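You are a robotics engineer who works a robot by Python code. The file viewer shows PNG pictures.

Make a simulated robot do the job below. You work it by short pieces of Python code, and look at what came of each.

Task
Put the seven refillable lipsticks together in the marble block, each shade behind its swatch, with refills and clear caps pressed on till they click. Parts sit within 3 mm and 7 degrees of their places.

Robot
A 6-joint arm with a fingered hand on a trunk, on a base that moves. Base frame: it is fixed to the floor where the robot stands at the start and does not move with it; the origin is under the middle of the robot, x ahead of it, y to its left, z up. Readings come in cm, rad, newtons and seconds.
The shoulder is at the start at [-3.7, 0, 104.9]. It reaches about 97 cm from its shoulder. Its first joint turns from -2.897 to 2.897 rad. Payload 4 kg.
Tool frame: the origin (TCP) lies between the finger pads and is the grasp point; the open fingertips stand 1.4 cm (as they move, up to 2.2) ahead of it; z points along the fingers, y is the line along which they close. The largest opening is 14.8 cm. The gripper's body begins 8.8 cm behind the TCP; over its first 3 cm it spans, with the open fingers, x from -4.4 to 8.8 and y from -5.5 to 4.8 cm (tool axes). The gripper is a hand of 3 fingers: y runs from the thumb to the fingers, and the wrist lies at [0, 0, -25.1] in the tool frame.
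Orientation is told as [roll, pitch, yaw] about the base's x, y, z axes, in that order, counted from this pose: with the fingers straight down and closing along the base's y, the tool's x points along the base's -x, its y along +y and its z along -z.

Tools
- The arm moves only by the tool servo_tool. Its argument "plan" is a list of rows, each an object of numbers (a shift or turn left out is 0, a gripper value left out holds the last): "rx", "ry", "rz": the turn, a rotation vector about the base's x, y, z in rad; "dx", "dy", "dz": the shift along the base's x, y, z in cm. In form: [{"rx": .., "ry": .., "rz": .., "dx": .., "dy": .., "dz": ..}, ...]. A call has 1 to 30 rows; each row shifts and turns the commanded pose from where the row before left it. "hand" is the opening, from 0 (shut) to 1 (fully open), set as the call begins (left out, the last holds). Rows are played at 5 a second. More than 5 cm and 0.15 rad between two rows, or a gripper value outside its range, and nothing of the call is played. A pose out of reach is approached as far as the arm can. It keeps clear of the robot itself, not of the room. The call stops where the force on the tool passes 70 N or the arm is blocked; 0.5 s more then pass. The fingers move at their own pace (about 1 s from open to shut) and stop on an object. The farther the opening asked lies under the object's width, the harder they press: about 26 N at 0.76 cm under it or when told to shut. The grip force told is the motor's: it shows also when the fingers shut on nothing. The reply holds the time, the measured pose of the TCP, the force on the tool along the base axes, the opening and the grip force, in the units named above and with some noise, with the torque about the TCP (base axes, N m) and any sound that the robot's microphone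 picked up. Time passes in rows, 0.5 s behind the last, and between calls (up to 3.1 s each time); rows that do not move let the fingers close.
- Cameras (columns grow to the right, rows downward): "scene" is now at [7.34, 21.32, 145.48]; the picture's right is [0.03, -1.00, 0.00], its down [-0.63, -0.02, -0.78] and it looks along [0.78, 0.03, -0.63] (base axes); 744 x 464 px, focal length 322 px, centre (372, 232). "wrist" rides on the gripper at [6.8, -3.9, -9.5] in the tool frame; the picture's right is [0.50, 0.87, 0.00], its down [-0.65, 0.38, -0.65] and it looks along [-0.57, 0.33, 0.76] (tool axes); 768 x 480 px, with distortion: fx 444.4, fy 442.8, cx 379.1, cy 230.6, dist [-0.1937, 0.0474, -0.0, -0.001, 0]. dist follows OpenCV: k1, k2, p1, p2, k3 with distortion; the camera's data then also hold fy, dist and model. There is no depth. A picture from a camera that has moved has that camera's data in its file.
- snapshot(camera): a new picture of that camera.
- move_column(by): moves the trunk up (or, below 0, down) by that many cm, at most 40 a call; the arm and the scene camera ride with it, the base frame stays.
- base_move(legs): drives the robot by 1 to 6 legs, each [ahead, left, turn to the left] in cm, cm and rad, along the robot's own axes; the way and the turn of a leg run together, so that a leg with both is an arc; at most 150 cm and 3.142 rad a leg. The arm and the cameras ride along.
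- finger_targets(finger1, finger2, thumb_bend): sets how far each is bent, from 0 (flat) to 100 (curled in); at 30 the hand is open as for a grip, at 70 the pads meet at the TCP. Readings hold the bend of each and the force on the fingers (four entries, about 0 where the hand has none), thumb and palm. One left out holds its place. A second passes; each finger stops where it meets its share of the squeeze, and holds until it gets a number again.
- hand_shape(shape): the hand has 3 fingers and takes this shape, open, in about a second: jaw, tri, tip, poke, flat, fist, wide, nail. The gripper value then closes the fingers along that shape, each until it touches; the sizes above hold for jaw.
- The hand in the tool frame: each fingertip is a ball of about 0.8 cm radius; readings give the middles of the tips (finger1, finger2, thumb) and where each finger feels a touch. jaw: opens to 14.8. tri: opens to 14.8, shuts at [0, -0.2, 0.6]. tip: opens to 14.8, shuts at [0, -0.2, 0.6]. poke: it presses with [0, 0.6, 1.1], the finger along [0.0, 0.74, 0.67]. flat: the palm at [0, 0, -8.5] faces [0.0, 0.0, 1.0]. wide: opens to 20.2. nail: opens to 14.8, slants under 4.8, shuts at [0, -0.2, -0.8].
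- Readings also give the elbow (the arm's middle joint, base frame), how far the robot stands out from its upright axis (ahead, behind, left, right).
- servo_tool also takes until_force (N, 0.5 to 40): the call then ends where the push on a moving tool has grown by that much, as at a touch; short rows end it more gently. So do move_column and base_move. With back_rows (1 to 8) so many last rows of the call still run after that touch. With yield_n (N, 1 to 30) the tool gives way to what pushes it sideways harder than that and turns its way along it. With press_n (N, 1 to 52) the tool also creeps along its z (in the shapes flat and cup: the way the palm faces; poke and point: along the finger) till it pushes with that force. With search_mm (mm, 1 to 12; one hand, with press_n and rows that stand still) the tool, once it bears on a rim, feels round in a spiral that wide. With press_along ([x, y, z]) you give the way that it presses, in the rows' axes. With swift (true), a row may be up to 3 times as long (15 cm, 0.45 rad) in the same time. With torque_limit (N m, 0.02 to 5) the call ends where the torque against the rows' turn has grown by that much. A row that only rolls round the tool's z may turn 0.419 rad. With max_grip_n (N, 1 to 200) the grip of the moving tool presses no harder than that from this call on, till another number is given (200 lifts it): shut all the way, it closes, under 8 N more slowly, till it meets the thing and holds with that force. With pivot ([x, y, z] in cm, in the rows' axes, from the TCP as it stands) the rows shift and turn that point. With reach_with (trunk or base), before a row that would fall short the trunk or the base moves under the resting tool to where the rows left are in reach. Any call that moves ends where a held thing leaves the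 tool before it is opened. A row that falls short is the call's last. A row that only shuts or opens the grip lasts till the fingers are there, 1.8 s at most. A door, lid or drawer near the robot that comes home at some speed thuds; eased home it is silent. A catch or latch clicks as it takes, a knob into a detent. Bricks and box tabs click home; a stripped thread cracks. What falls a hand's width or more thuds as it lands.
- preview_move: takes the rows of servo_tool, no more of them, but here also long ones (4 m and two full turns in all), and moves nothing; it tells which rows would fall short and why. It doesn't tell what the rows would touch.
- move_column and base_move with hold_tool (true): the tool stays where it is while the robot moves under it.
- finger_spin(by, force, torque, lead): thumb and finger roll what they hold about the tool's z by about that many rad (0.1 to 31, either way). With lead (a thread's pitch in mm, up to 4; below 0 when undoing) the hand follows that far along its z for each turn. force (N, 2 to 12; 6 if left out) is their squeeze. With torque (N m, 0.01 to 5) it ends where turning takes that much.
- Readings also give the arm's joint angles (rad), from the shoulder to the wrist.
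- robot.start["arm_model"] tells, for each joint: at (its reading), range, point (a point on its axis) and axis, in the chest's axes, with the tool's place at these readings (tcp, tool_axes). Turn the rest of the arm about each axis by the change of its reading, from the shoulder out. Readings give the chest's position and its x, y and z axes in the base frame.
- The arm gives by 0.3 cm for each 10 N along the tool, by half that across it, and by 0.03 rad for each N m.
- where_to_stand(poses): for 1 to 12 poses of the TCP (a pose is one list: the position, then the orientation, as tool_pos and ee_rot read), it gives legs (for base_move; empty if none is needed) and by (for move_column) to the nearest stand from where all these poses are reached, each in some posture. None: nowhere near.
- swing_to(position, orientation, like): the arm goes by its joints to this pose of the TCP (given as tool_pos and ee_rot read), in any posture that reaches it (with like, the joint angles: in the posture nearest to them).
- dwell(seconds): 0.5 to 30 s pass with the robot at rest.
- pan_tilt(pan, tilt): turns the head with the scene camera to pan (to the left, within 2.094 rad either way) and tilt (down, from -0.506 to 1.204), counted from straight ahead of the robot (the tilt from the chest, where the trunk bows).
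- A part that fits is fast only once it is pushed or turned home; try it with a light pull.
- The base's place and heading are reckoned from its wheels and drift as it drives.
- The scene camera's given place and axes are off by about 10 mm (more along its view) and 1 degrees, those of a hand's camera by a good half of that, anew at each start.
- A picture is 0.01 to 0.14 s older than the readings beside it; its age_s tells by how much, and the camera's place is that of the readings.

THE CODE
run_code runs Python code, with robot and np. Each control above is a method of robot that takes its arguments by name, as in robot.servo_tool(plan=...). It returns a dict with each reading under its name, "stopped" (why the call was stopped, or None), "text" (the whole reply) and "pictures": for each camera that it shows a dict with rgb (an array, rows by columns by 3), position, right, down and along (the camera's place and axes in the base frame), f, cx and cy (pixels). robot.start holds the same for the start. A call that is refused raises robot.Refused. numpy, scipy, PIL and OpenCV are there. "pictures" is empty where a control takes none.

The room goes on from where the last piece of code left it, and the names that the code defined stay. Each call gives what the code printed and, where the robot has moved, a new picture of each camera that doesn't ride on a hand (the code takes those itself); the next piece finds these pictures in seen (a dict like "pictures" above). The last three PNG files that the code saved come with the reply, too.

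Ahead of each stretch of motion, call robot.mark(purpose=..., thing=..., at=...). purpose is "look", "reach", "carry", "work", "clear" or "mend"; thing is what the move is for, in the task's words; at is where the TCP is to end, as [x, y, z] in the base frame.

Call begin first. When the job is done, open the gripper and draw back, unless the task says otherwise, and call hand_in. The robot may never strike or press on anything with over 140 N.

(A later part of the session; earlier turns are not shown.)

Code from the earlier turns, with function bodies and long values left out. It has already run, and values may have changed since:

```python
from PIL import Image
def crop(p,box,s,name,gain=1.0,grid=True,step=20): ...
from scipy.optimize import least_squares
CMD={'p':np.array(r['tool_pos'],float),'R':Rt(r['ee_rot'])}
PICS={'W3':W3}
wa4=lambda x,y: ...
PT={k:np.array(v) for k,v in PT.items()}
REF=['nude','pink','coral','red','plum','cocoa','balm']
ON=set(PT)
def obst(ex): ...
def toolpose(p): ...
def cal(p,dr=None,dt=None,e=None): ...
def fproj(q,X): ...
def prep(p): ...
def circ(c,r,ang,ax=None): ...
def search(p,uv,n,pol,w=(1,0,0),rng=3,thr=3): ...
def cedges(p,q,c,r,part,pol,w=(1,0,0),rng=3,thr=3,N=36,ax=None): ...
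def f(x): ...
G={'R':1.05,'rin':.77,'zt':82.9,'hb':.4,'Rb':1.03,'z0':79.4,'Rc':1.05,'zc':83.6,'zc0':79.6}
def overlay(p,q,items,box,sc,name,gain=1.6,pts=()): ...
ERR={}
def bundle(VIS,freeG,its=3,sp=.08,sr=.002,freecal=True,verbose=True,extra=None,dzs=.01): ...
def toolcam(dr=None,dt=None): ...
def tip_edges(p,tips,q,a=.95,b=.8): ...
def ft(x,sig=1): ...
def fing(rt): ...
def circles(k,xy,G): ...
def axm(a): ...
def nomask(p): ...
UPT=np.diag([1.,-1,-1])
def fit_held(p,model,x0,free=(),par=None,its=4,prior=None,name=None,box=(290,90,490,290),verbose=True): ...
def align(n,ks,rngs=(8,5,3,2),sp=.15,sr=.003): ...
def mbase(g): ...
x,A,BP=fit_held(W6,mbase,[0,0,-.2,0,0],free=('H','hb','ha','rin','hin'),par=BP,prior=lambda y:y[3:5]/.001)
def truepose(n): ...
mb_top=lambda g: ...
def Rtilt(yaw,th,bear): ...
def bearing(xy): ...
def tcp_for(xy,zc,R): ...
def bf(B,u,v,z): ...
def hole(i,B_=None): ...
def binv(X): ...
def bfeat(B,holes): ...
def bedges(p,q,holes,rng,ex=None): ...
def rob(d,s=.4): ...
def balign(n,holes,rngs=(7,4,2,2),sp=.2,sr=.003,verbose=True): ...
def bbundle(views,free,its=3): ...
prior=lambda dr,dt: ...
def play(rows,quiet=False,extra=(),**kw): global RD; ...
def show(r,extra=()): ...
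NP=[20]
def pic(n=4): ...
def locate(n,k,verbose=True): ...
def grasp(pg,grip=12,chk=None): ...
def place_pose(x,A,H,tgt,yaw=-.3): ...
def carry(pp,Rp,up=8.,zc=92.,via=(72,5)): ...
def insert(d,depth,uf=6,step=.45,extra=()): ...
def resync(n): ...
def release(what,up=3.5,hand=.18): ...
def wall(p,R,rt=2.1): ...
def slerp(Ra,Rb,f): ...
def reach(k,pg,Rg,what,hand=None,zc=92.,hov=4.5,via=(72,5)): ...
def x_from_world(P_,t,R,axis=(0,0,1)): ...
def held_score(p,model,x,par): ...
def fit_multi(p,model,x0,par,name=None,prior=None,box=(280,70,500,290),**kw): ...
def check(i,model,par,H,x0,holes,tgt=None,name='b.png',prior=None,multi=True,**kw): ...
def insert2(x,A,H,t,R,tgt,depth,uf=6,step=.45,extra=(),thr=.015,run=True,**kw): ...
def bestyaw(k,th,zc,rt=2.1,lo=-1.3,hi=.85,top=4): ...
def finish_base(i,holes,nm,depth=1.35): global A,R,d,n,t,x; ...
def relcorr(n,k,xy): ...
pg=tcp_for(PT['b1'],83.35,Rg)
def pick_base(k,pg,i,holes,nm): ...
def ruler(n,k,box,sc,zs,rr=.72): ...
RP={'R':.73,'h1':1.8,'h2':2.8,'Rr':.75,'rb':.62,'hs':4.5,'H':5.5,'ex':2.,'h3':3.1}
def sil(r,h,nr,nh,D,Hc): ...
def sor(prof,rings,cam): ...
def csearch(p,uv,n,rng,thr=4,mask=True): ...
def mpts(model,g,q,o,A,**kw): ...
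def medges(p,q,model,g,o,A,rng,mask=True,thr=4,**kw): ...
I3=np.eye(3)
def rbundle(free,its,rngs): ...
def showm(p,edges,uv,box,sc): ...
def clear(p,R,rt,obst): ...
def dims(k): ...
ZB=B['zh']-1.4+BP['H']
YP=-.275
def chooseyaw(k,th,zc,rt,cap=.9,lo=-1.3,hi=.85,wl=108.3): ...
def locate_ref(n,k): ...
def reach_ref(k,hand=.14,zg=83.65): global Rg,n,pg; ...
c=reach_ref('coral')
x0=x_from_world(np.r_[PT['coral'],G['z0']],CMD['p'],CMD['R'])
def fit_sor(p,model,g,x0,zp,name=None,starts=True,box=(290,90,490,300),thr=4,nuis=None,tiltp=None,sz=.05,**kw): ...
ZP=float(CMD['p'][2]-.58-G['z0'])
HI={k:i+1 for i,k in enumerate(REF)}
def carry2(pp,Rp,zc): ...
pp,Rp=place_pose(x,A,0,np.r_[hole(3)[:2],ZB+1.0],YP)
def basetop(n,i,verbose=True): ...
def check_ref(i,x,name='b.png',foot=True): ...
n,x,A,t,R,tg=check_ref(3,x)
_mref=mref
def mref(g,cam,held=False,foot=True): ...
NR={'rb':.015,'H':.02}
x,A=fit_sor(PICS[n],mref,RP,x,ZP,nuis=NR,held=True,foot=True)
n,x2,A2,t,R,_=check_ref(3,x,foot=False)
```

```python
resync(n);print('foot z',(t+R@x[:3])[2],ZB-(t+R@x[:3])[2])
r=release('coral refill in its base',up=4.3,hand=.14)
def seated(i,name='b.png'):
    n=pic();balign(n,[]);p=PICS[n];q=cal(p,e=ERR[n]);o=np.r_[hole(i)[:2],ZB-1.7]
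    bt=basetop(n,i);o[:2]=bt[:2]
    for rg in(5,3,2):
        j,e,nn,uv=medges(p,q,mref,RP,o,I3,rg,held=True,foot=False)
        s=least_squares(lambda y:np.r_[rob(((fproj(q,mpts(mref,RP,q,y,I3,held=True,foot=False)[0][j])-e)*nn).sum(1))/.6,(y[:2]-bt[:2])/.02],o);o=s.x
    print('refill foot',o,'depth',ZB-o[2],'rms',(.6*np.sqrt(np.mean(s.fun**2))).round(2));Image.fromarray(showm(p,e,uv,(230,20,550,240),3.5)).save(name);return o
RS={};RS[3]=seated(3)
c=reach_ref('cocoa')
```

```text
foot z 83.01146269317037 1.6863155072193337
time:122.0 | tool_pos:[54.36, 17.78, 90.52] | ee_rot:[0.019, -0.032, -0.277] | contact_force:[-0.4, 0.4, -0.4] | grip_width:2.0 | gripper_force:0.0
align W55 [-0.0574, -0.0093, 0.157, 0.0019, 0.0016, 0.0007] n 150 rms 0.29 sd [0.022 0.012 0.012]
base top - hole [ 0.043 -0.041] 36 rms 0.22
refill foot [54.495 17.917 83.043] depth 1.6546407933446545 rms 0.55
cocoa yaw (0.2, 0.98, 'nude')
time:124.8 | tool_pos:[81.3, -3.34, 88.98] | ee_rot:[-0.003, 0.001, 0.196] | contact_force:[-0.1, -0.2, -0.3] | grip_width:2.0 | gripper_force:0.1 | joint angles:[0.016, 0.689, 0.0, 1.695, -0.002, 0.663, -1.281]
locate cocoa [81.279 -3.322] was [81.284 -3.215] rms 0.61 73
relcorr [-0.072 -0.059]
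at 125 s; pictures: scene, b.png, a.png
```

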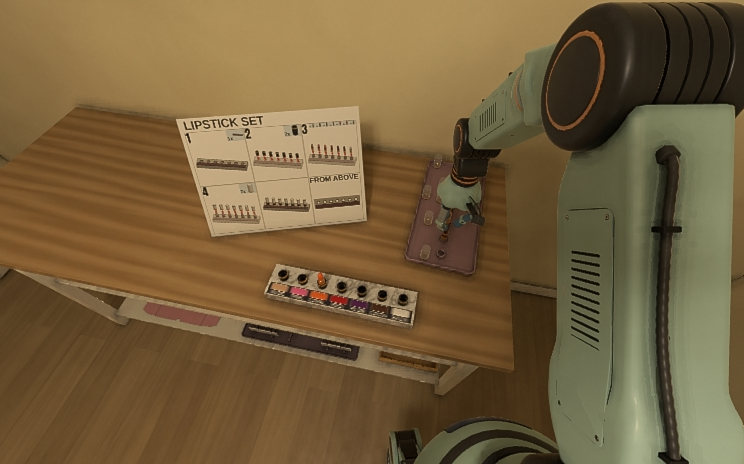

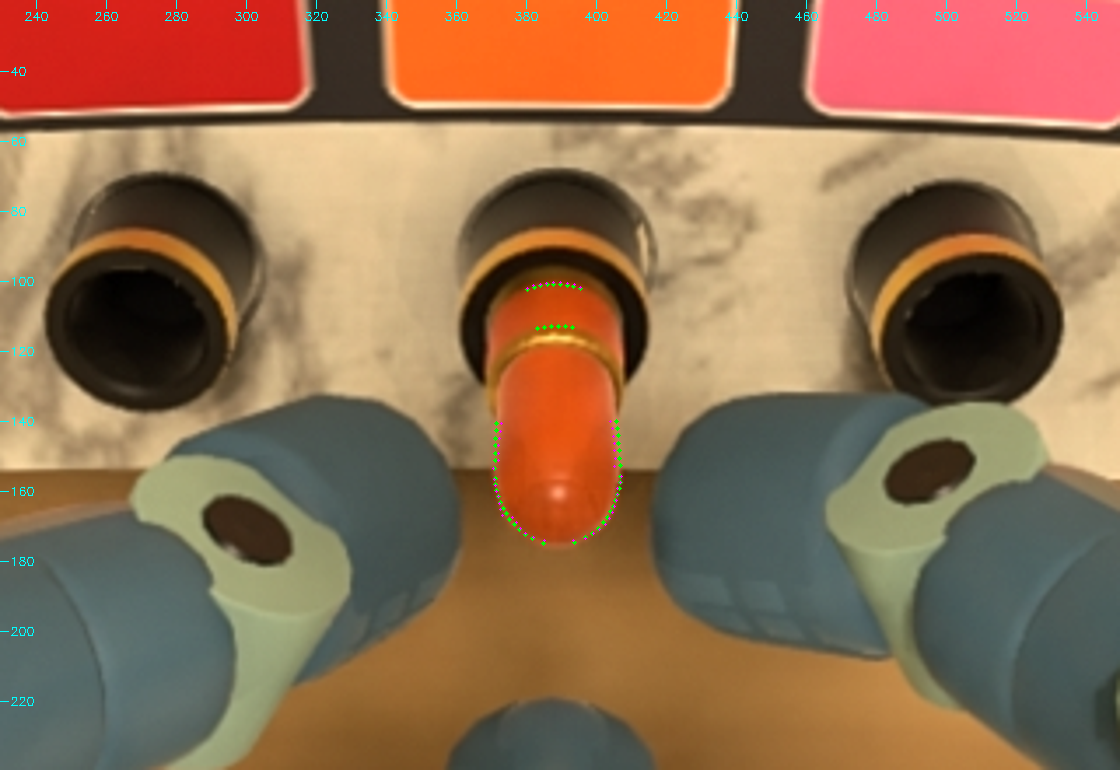

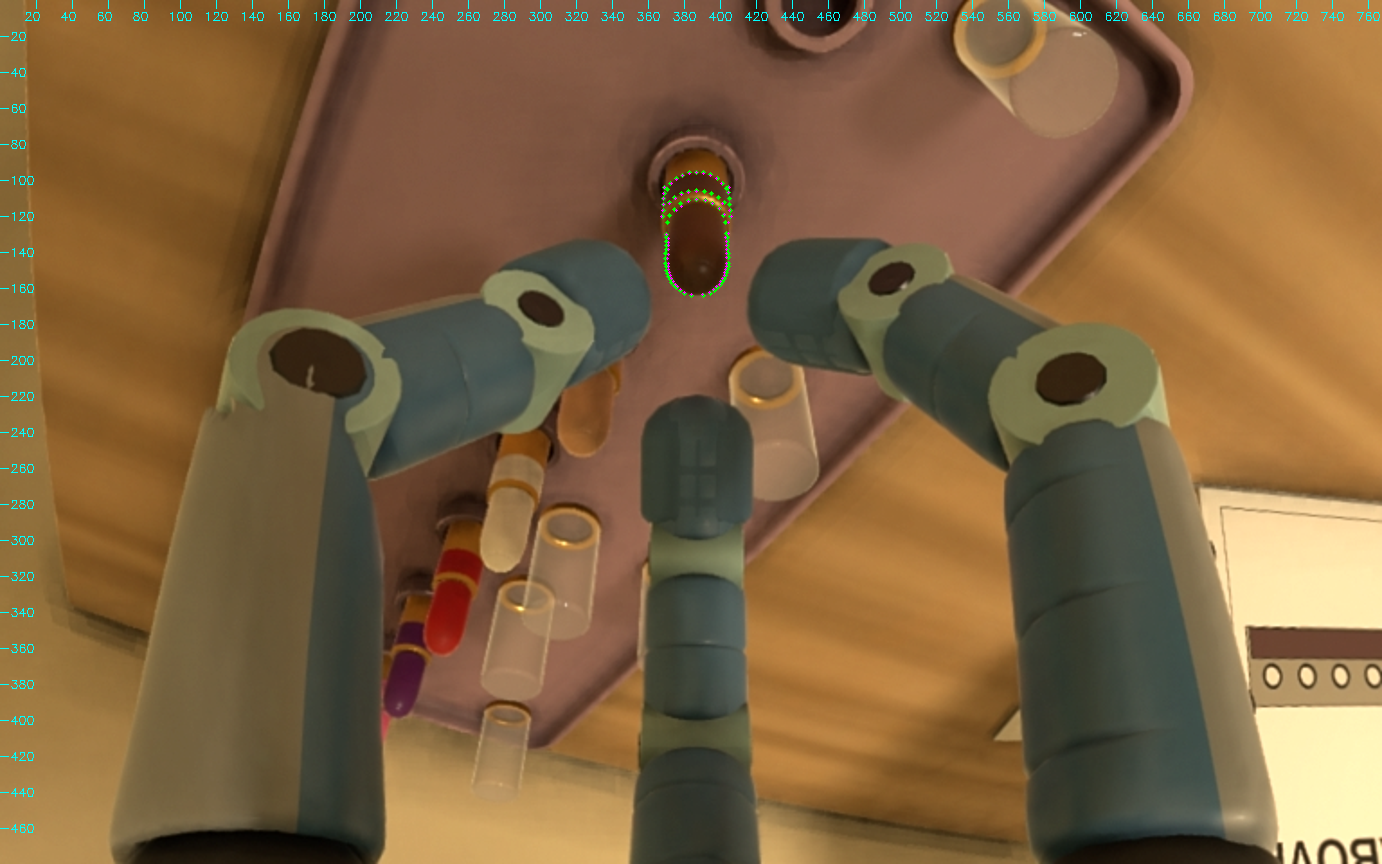

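```python
def pick_ref(k,pgc):
    global ZP
    i=HI[k];r=grasp(pgc,grip=15);n=pic()
    x0=x_from_world(np.r_[PT[k],G['z0']],CMD['p'],CMD['R']);ZP=float((CMD['p']+CMD['R'][:,2]*.58)[2]-G['z0'])
    crop(PICS[n],(0,0,768,480),1.6,'a.png',1.5,step=40)
    assert .8<r['grip_width']<1.7 and min(r['finger forces'][j] for j in(0,1,4))>.8
    x=x0.copy();x[3:]*=.55;A=axm(x[3:])@UPT;x[:3]=np.array([-.03,0,.58])-A[:,2]*ZP
    pp,Rp=place_pose(x,A,0,np.r_[hole(i)[:2],ZB+1.0],YP)
    robot.mark(purpose='carry',thing=f'{k} refill to its base',at=list(map(float,pp-[0,0,2.7])))
    r=carry2(pp,Rp,93.5);ON.discard(k)
    return check_ref(i,x)
n,x,A,t,R,tg=pick_ref('cocoa',pg+c*.5)
```

```text
time:127.2 | tool_pos:[81.14, -3.41, 84.27] | ee_rot:[-0.003, 0.001, 0.196] | contact_force:[0.3, -0.4, 0.1] | grip_width:0.99 | gripper_force:14.8 | finger forces:[13.7, 13.9, 0.0, 0.0, 13.7, 0.0]
   >> mean force: [0.09, 0.09, 0.16]
   >> touch: [[0.66, 0.36, 0.52], [-0.66, 0.22, 0.63], [-0.01, -0.6, 0.52]]
time:130.3 | tool_pos:[58.08, 3.91, 89.15] | ee_rot:[-0.002, 0.002, -0.273] | contact_force:[-0.1, 0.0, -1.3] | grip_width:1.01 | gripper_force:15.5 | joint angles:[-0.431, 0.48, 0.0, 2.187, -0.112, 0.387, -0.264]
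   >> touch: [[0.63, 0.33, 0.57], [-0.72, 0.24, 0.64], [0.05, -0.75, 0.58]]
align W58 [0.0385, -0.0841, 0.0462, 0.0001, 0.0006, -0.0008] n 114 rms 0.25 sd [0.019 0.012 0.017]
held foot [-0.012 -0.012  3.454  0.009  0.029  0.587  5.424] sd [0.02  0.013 0.045 0.003 0.005] score 73.3 of 86 grip h 2.872 prior 2.84
base top - hole [-0.013 -0.051] 36 rms 0.21
true-cmd [ 0.007 -0.09  -0.045] foot [57.998  3.824 85.619] target-foot [ 0.003  0.048 -0.921] axis [0.032 0.002 0.999]
at 130 s; pictures: scene, a.png, b.png
```

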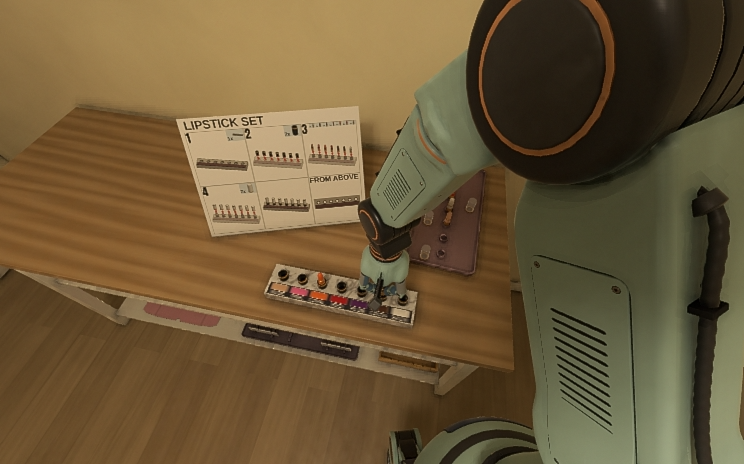

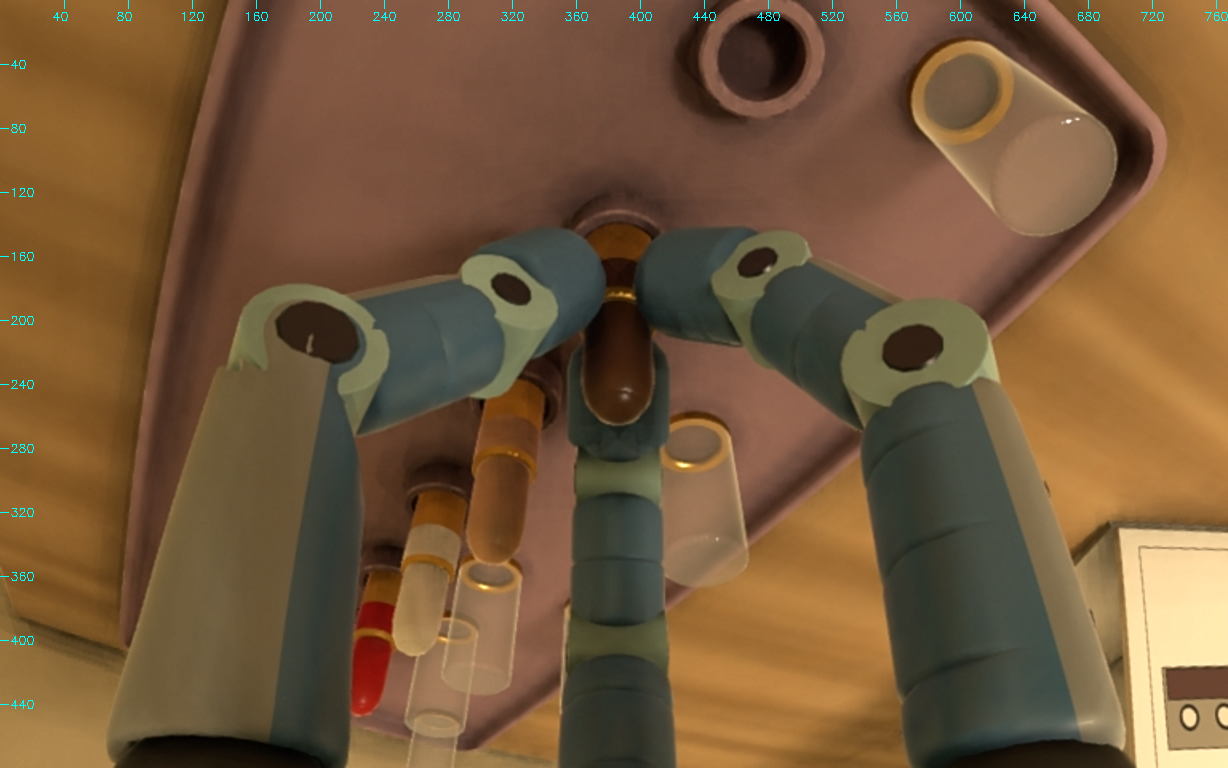

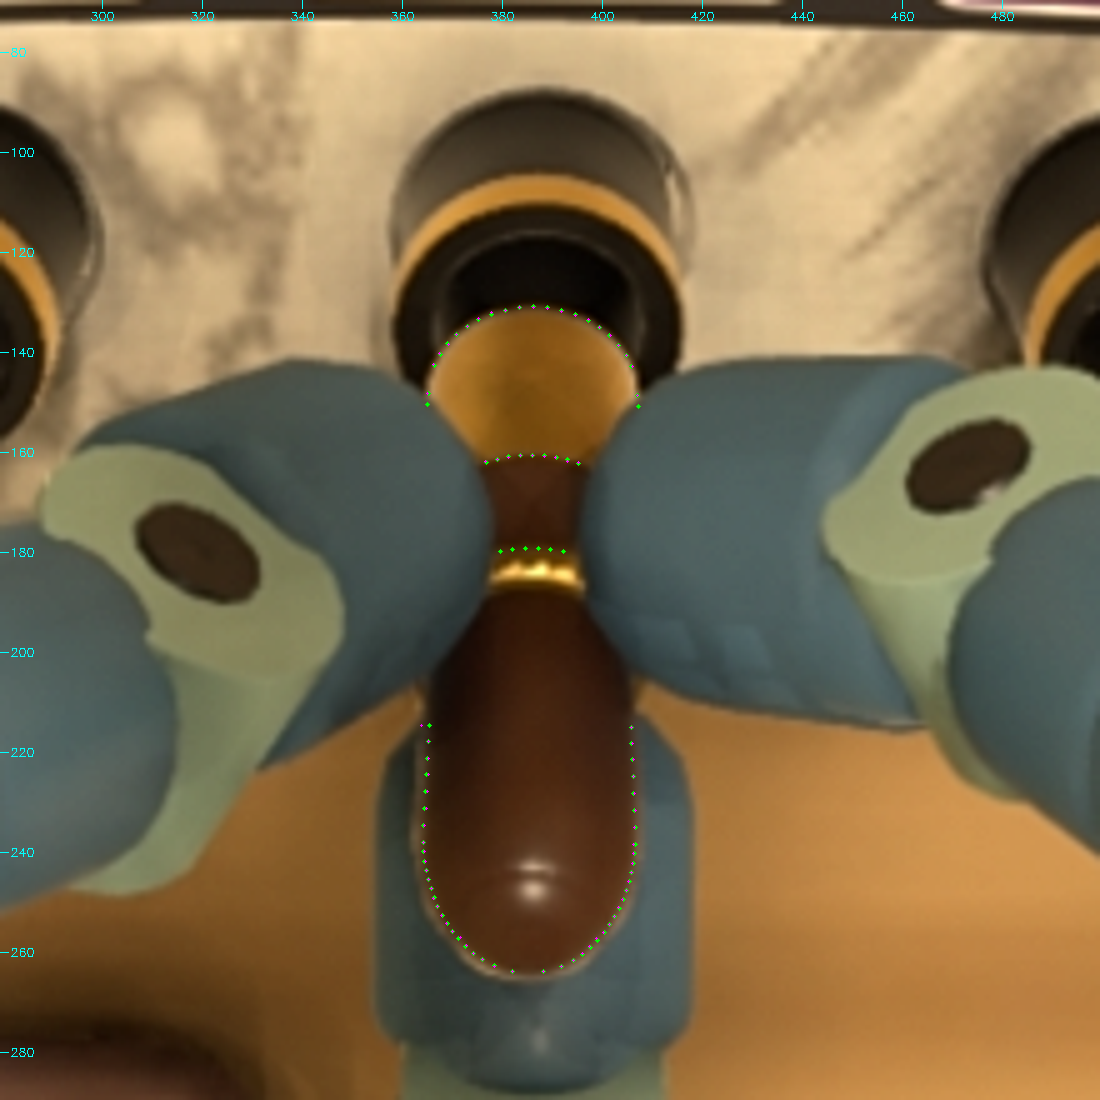

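```python
TB=np.array([.011,.02])
def put_ref(k,uf=8):
    global n,t,R
    i=HI[k];resync(n);A_=axm(x[3:]-TB)@UPT
    r=insert2(x,A_,0,t,R,tg,2.1,uf=uf,step=.35,extra=('finger forces',))
    n=pic();balign(n,[]);t,R=truepose(n);resync(n);dep=ZB-(t+R@x[:3])[2];print('depth',dep)
    crop(PICS[n],(280,70,500,290),4,'c.png',1.5)
    return 'snap' in r['text'],dep
ok,dep=put_ref('cocoa');print(ok)
if ok:
    r=release('cocoa refill in its base',up=4.3,hand=.14);RS[6]=seated(6);c=reach_ref('nude')
```

```text
corr [ 0.003  0.048 -0.921] [0. 0. 0.]
time:132.3 | tool_pos:[58.01, 3.98, 86.41] | ee_rot:[-0.001, 0.0, -0.273] | contact_force:[-0.1, -0.5, 6.6] | grip_width:1.0 | gripper_force:15.2 | finger forces:[14.3, 15.3, 0.1, 0.0, 15.4, 0.1]
   >> touch: [[0.67, 0.29, 0.54], [-0.75, 0.34, 0.58], [0.02, -0.79, 0.47]]
   >> heard: snap
align W59 [-0.0492, -0.1852, 0.0519, -0.001, -0.0002, -0.0005] n 106 rms 0.26 sd [0.011 0.007 0.013]
depth 1.851438474746132
True
time:135.4 | tool_pos:[57.89, 3.96, 90.37] | ee_rot:[-0.001, 0.002, -0.273] | contact_force:[0.4, -0.4, 0.2] | grip_width:2.18 | gripper_force:0.0
align W60 [-0.0248, -0.0187, -0.0081, 0.0003, 0.0004, -0.0001] n 123 rms 0.26 sd [0.022 0.012 0.018]
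base top - hole [ 0.011 -0.051] 36 rms 0.21
refill foot [58.06   3.868 82.932] depth 1.7655230132962885 rms 0.61
nude yaw (0.2, 0.97, 'balm')
time:138.2 | tool_pos:[86.27, -2.28, 88.62] | ee_rot:[-0.004, 0.0, 0.199] | contact_force:[-0.4, -0.2, 0.1] | grip_width:2.18 | gripper_force:0.1 | joint angles:[0.038, 0.787, 0.0, 1.489, 0.002, 0.768, -1.307]
locate nude [86.115 -2.258] was [86.212 -2.296] rms 0.47 77
relcorr [ 0.015 -0.154]
at 138 s; pictures: scene, c.png, b.png, a.png
```

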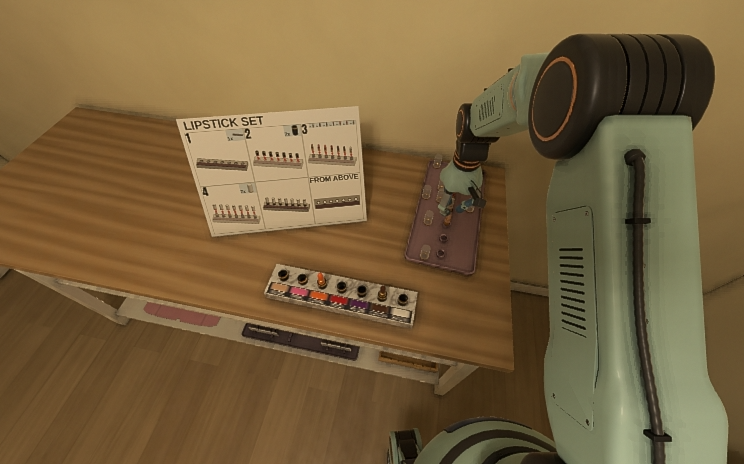

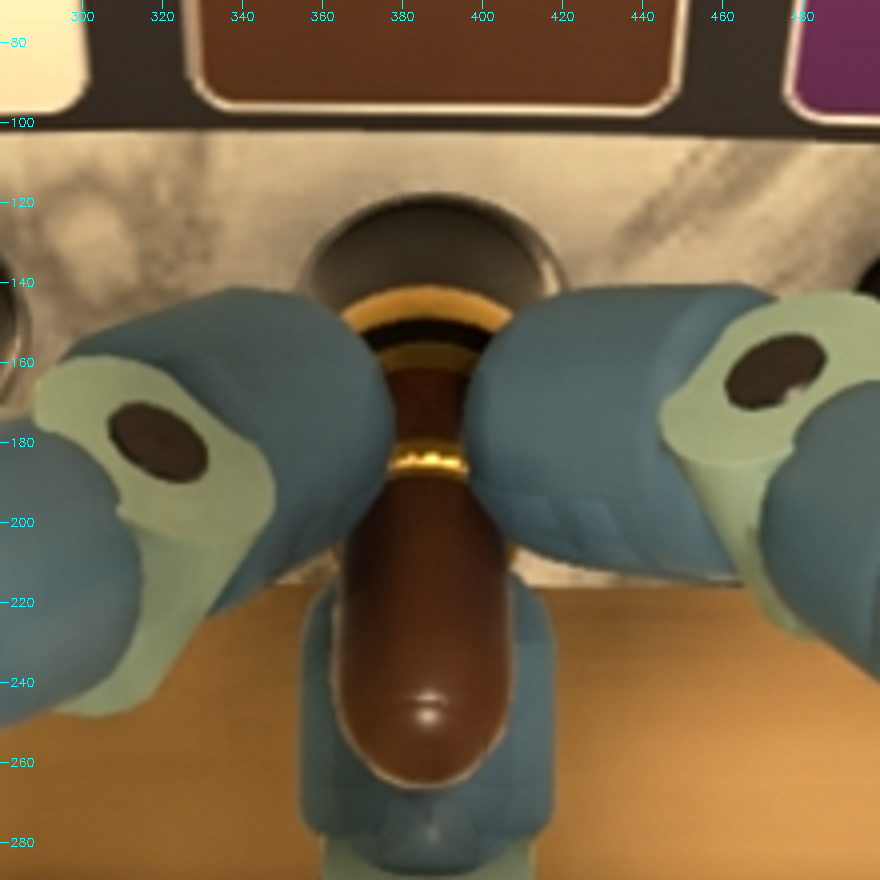

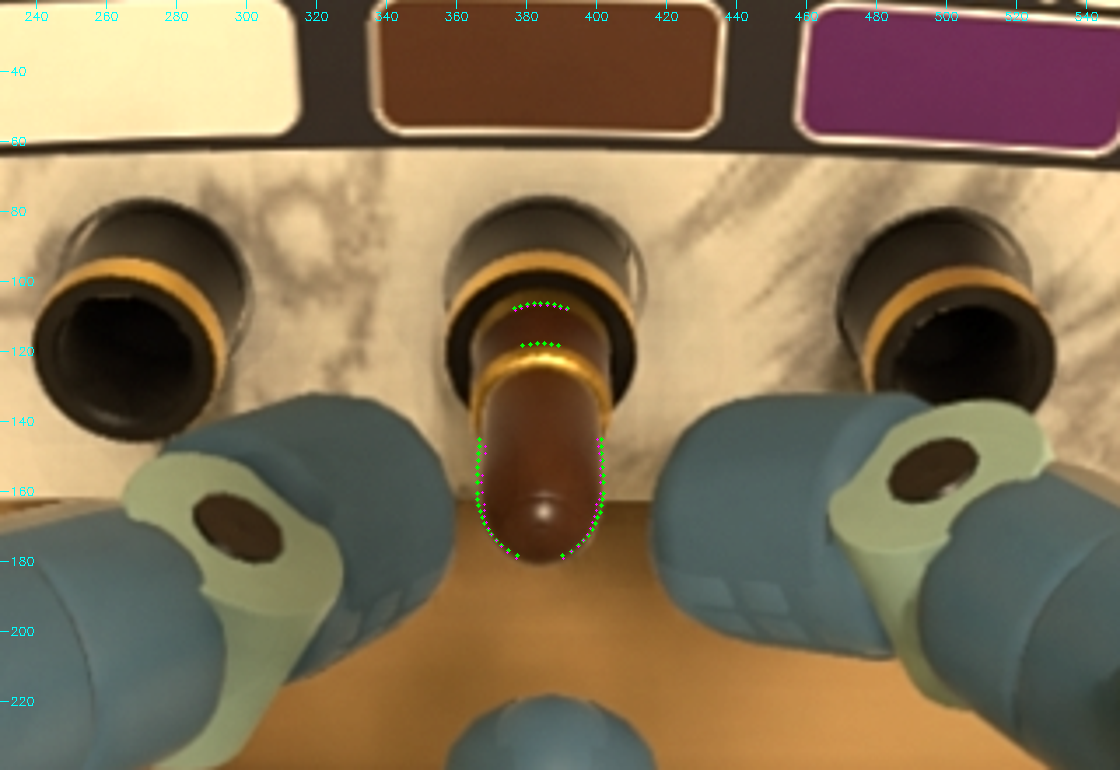

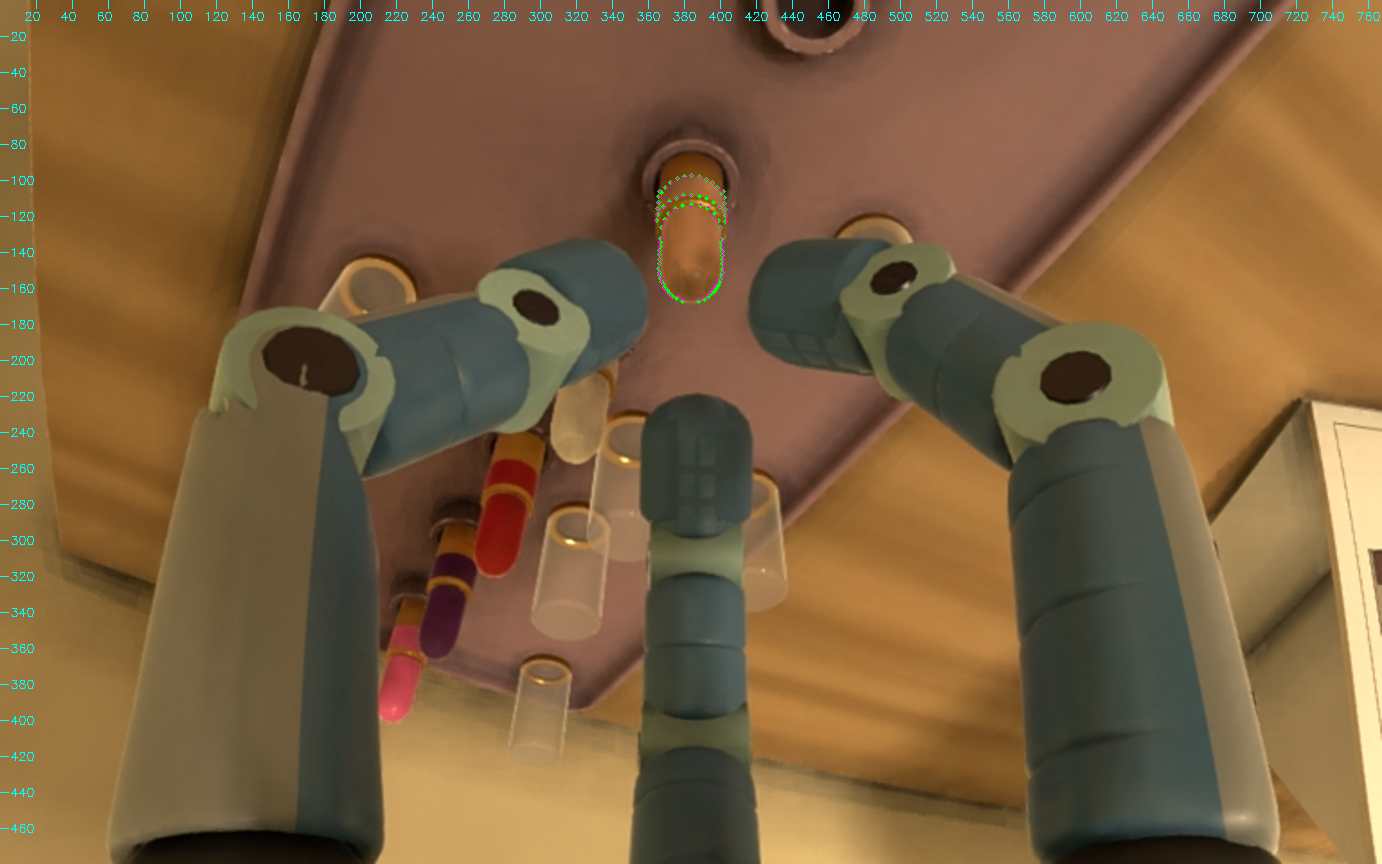

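```python
dz=truepose('W60')[0]-PICS['W60']['cmd'][0];print(dz,toolpose(PICS[n])[0]-PICS[n]['cmd'][0])
CMD['p'][2]+=dz[2]
_seated=seated
def seated(i,name='b.png'):
    o=_seated(i,name);resync(f'W{NP[0]}');return o
n,x,A,t,R,tg=pick_ref('nude',pg+c*.5)
```

```text
[-0.062  0.064 -0.242] [-0.112  0.192 -0.277]
time:140.8 | tool_pos:[86.29, -2.37, 84.19] | ee_rot:[-0.004, -0.002, 0.198] | contact_force:[1.1, 0.8, 0.5] | grip_width:1.32 | gripper_force:15.2 | finger forces:[12.2, 12.5, 0.0, 0.1, 12.9, 0.0]
   >> mean force: [-0.3, 0.01, 0.33]
   >> touch: [[0.64, 0.18, 0.55], [-0.57, 0.26, 0.49], [0.06, -0.77, 0.47]]
time:144.8 | tool_pos:[52.03, 27.32, 89.15] | ee_rot:[0.001, -0.001, -0.277] | contact_force:[-0.2, -0.4, -0.9] | grip_width:1.35 | gripper_force:15.0 | joint angles:[-0.759, 0.808, 0.0, 1.489, -0.096, 0.773, 0.033]
   >> touch: [[0.57, 0.31, 0.52], [-0.68, 0.3, 0.5], [0.02, -0.79, 0.49]]
align W63 [0.0039, -0.0105, 0.192, -0.0017, 0.0003, 0.0009] n 90 rms 0.2 sd [0.019 0.014 0.028]
held foot [ 0.065  0.026  3.401 -0.042  0.021  0.63   5.439] sd [0.019 0.013 0.044 0.003 0.004] score 71.2 of 84 grip h 2.82 prior 2.84
base top - hole [ 0.007 -0.028] 36 rms 0.23
true-cmd [-0.097  0.086 -0.021] foot [51.905 27.45  85.695] target-foot [ 0.189 -0.166 -0.998] axis [ 0.009 -0.046  0.999]
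at 145 s; pictures: scene, a.png, b.png
```

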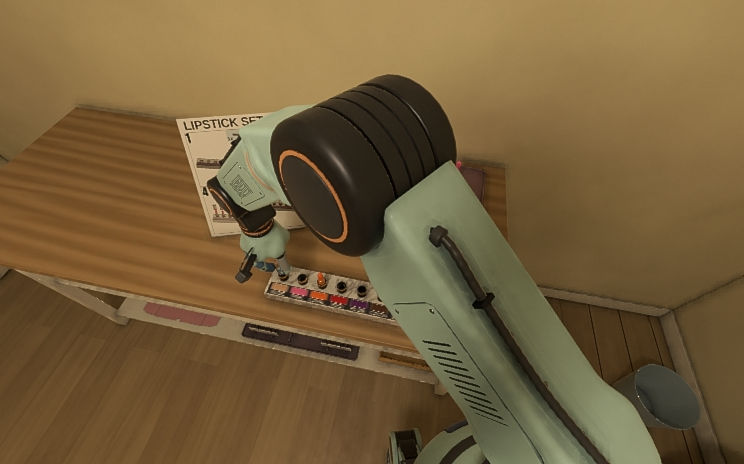

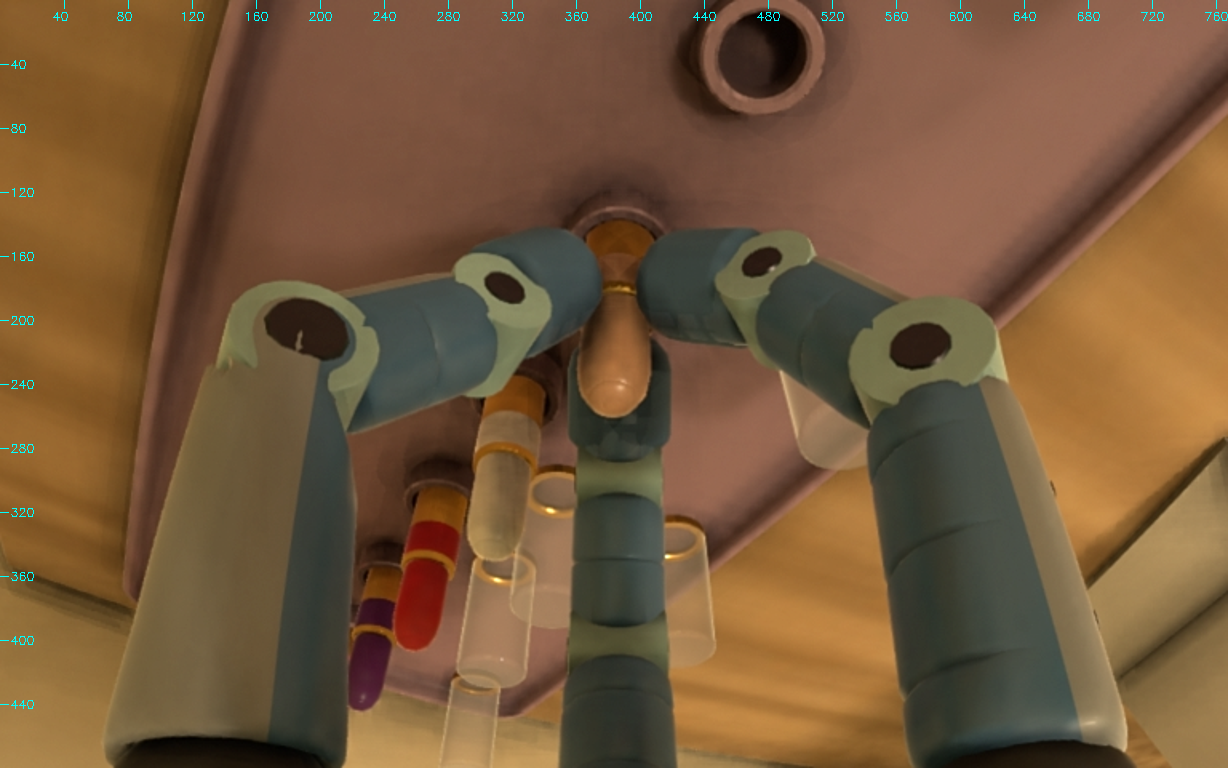

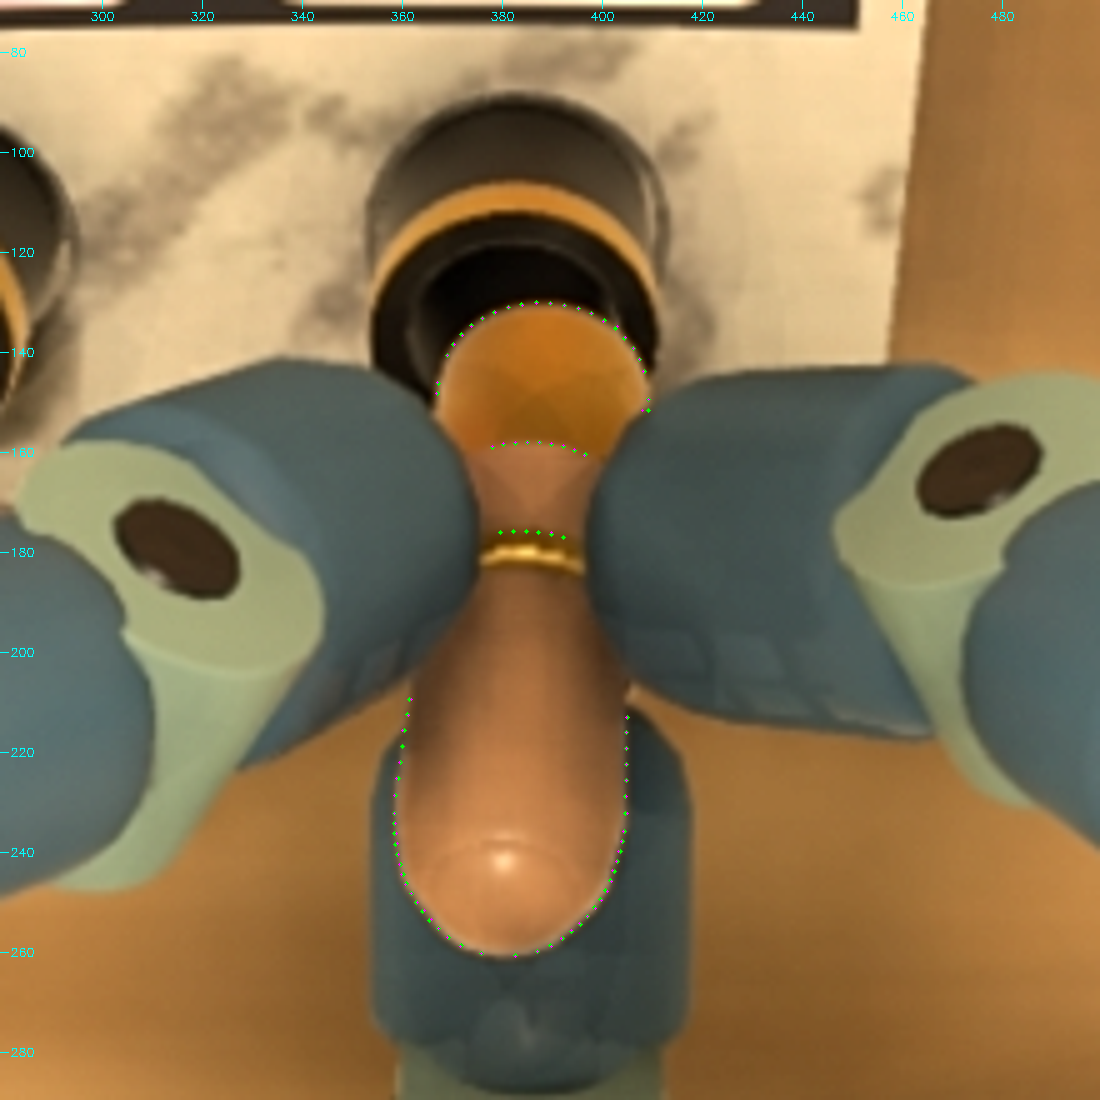

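```python
ok,dep=put_ref('nude');print(ok)
if ok:
    r=release('nude refill in its base',up=4.3,hand=.14);RS[1]=seated(1);c=reach_ref('balm')
```

```text
corr [ 0.234  0.008 -1.001] [-0.051  0.013  0.   ]
time:147.4 | tool_pos:[52.2, 27.29, 86.49] | ee_rot:[-0.058, -0.001, -0.277] | contact_force:[-0.1, -0.3, 1.8] | grip_width:1.34 | gripper_force:14.6 | finger forces:[13.1, 12.8, 0.1, 0.0, 15.0, 0.0]
   >> touch: [[0.62, 0.18, 0.46], [-0.6, 0.26, 0.48], [-0.01, -0.83, 0.47]]
   >> heard: snap
   >> stopped in row 9: the force on the tool changed by as much as was asked; the commanded pose now lies on the row's line, as far along as the tool got
align W64 [-0.0969, 0.0675, 0.0123, -0.0011, -0.0001, 0.0005] n 86 rms 0.19 sd [0.013 0.008 0.024]
depth 1.6882424628197157
True
time:149.7 | tool_pos:[52.32, 27.28, 90.63] | ee_rot:[-0.058, -0.001, -0.277] | contact_force:[-0.2, -0.4, -0.7] | grip_width:2.03 | gripper_force:0.1
align W65 [-0.096, 0.0215, -0.0309, -0.0011, 0.0004, -0.0007] n 107 rms 0.25 sd [0.023 0.015 0.032]
base top - hole [ 0.057 -0.011] 36 rms 0.28
refill foot [52.141 27.311 83.076] depth 1.6222159584738307 rms 0.51
balm yaw (-0.875, 0.96, 'red')
time:153.5 | tool_pos:[91.31, -1.72, 89.15] | ee_rot:[-0.001, 0.002, -0.875] | contact_force:[-0.2, -0.2, 0.4] | grip_width:2.03 | gripper_force:0.1 | joint angles:[0.066, 0.897, 0.0, 1.239, 0.01, 0.909, -0.265]
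locate balm [91.253 -1.355] was [91.12  -1.385] rms 0.3 81
relcorr [-0.12   0.126]
at 154 s; pictures: scene, c.png, b.png, a.png
```

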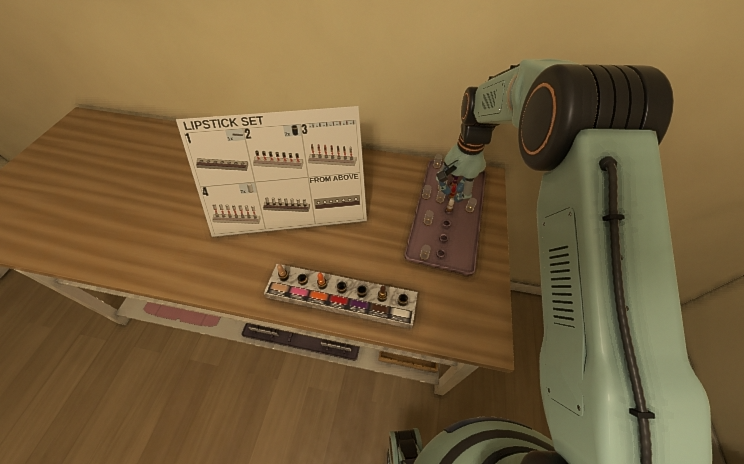

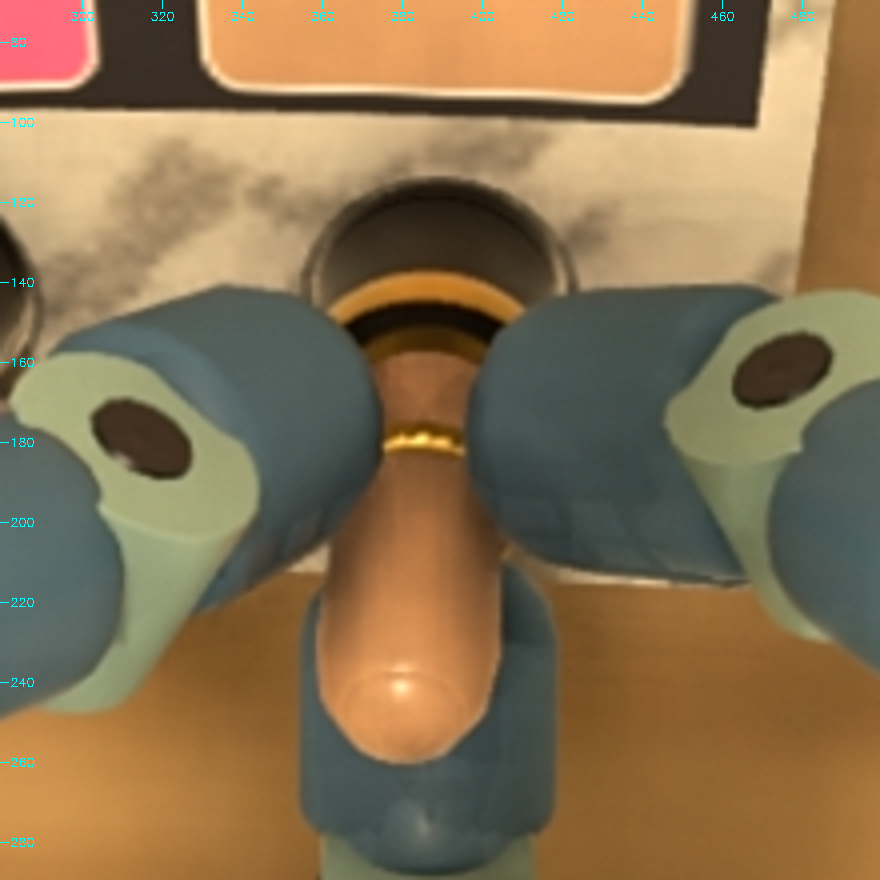

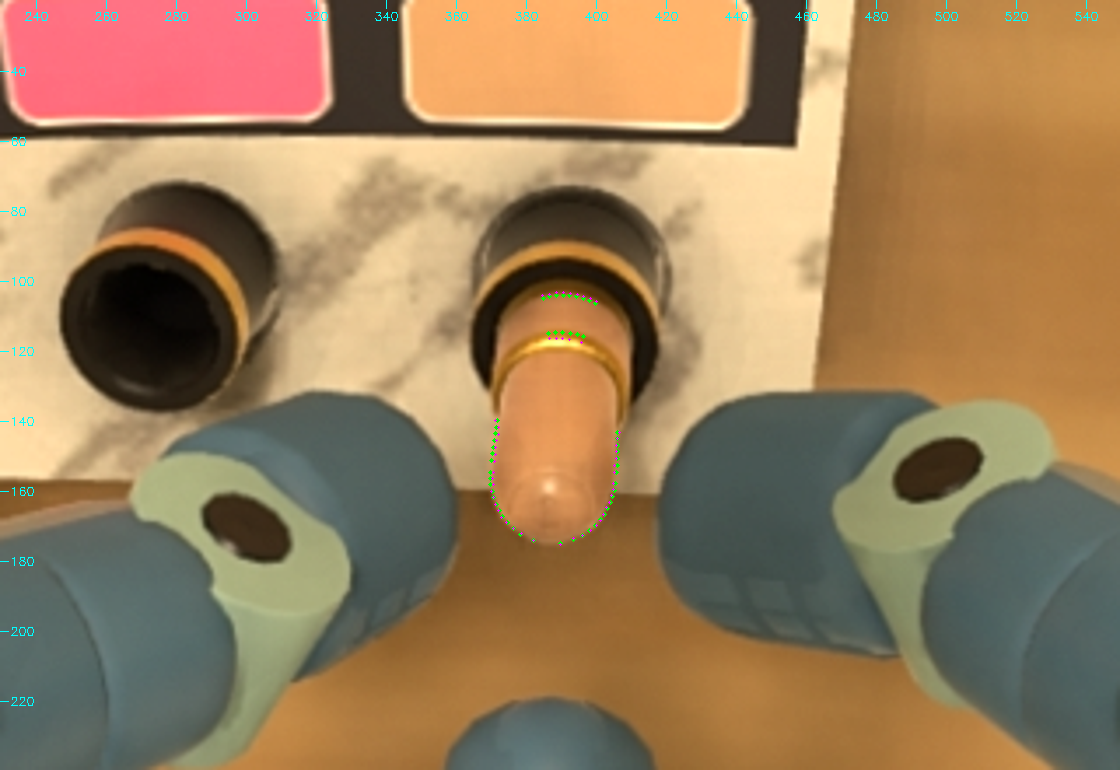

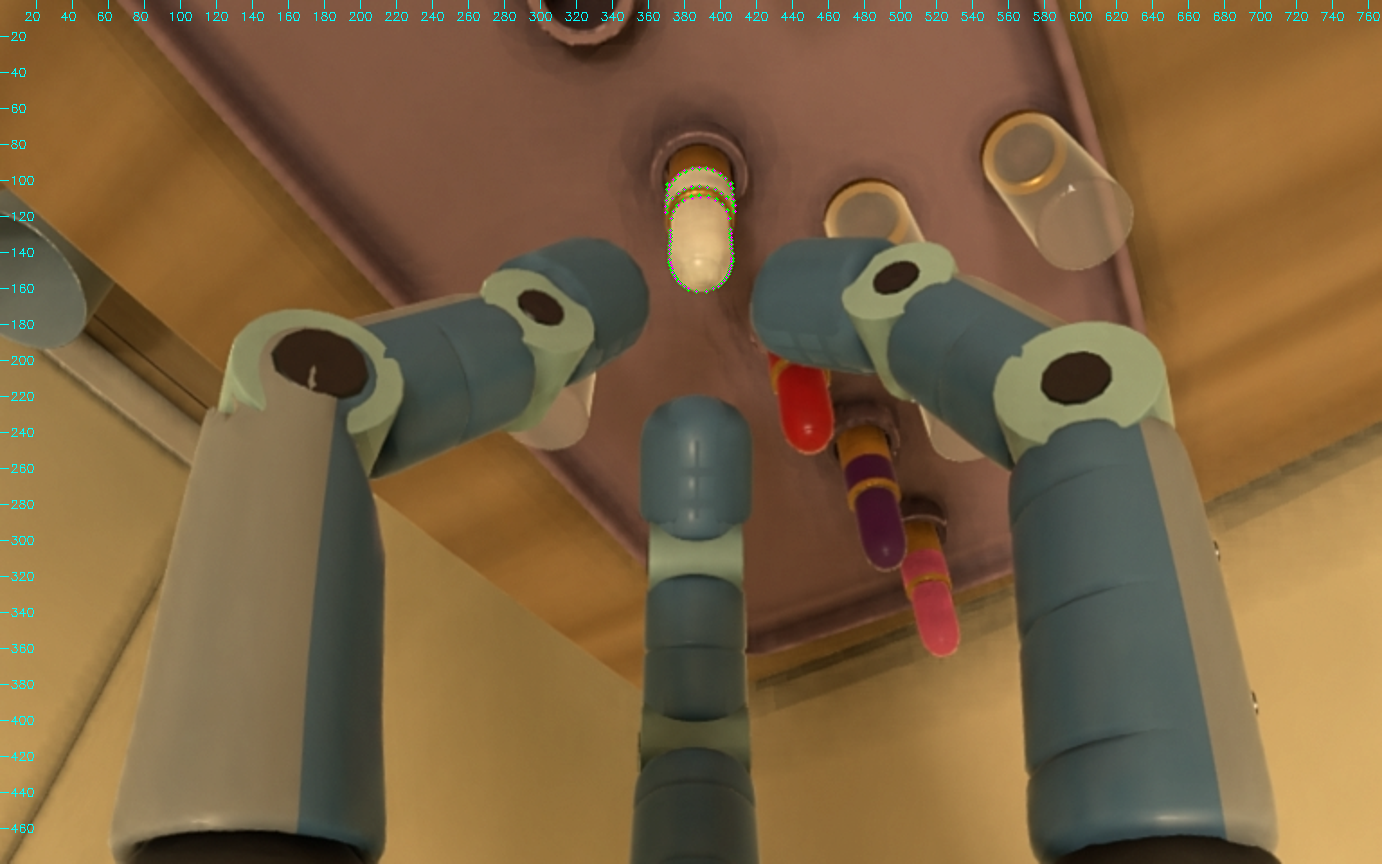

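```python
n,x,A,t,R,tg=pick_ref('balm',pg+c*.5+[0,0,-.12])
```

```text
time:155.9 | tool_pos:[91.15, -1.49, 84.31] | ee_rot:[-0.001, 0.002, -0.875] | contact_force:[1.1, -0.2, 0.4] | grip_width:0.95 | gripper_force:14.5 | finger forces:[13.4, 13.3, 0.0, 0.1, 13.2, 0.0]
   >> mean force: [0.23, 0.04, 0.09]
   >> touch: [[0.57, 0.43, 0.58], [-0.68, 0.53, 0.67], [0.05, -0.57, 0.62]]
time:159.3 | tool_pos:[59.08, -0.95, 89.1] | ee_rot:[-0.007, 0.0, -0.277] | contact_force:[0.6, 0.5, 0.8] | grip_width:0.96 | gripper_force:15.0 | joint angles:[-0.328, 0.442, 0.0, 2.281, -0.105, 0.333, -0.367]
   >> touch: [[0.55, 0.45, 0.58], [-0.7, 0.48, 0.62], [-0.1, -0.64, 0.55]]
align W68 [0.041, -0.2079, -0.0148, -0.0014, 0.0002, -0.0001] n 89 rms 0.26 sd [0.02  0.013 0.028]
held foot [0.03  0.037 3.291 0.029 0.012 0.624 5.436] sd [0.019 0.013 0.043 0.003 0.004] score 78.0 of 86 grip h 2.709 prior 2.72
base top - hole [0.045 0.012] 36 rms 0.21
true-cmd [-0.016 -0.218 -0.01 ] foot [59.132 -0.938 85.697] target-foot [ 0.113  0.195 -0.999] axis [0.021 0.031 0.999]
at 159 s; pictures: scene, a.png, b.png
```

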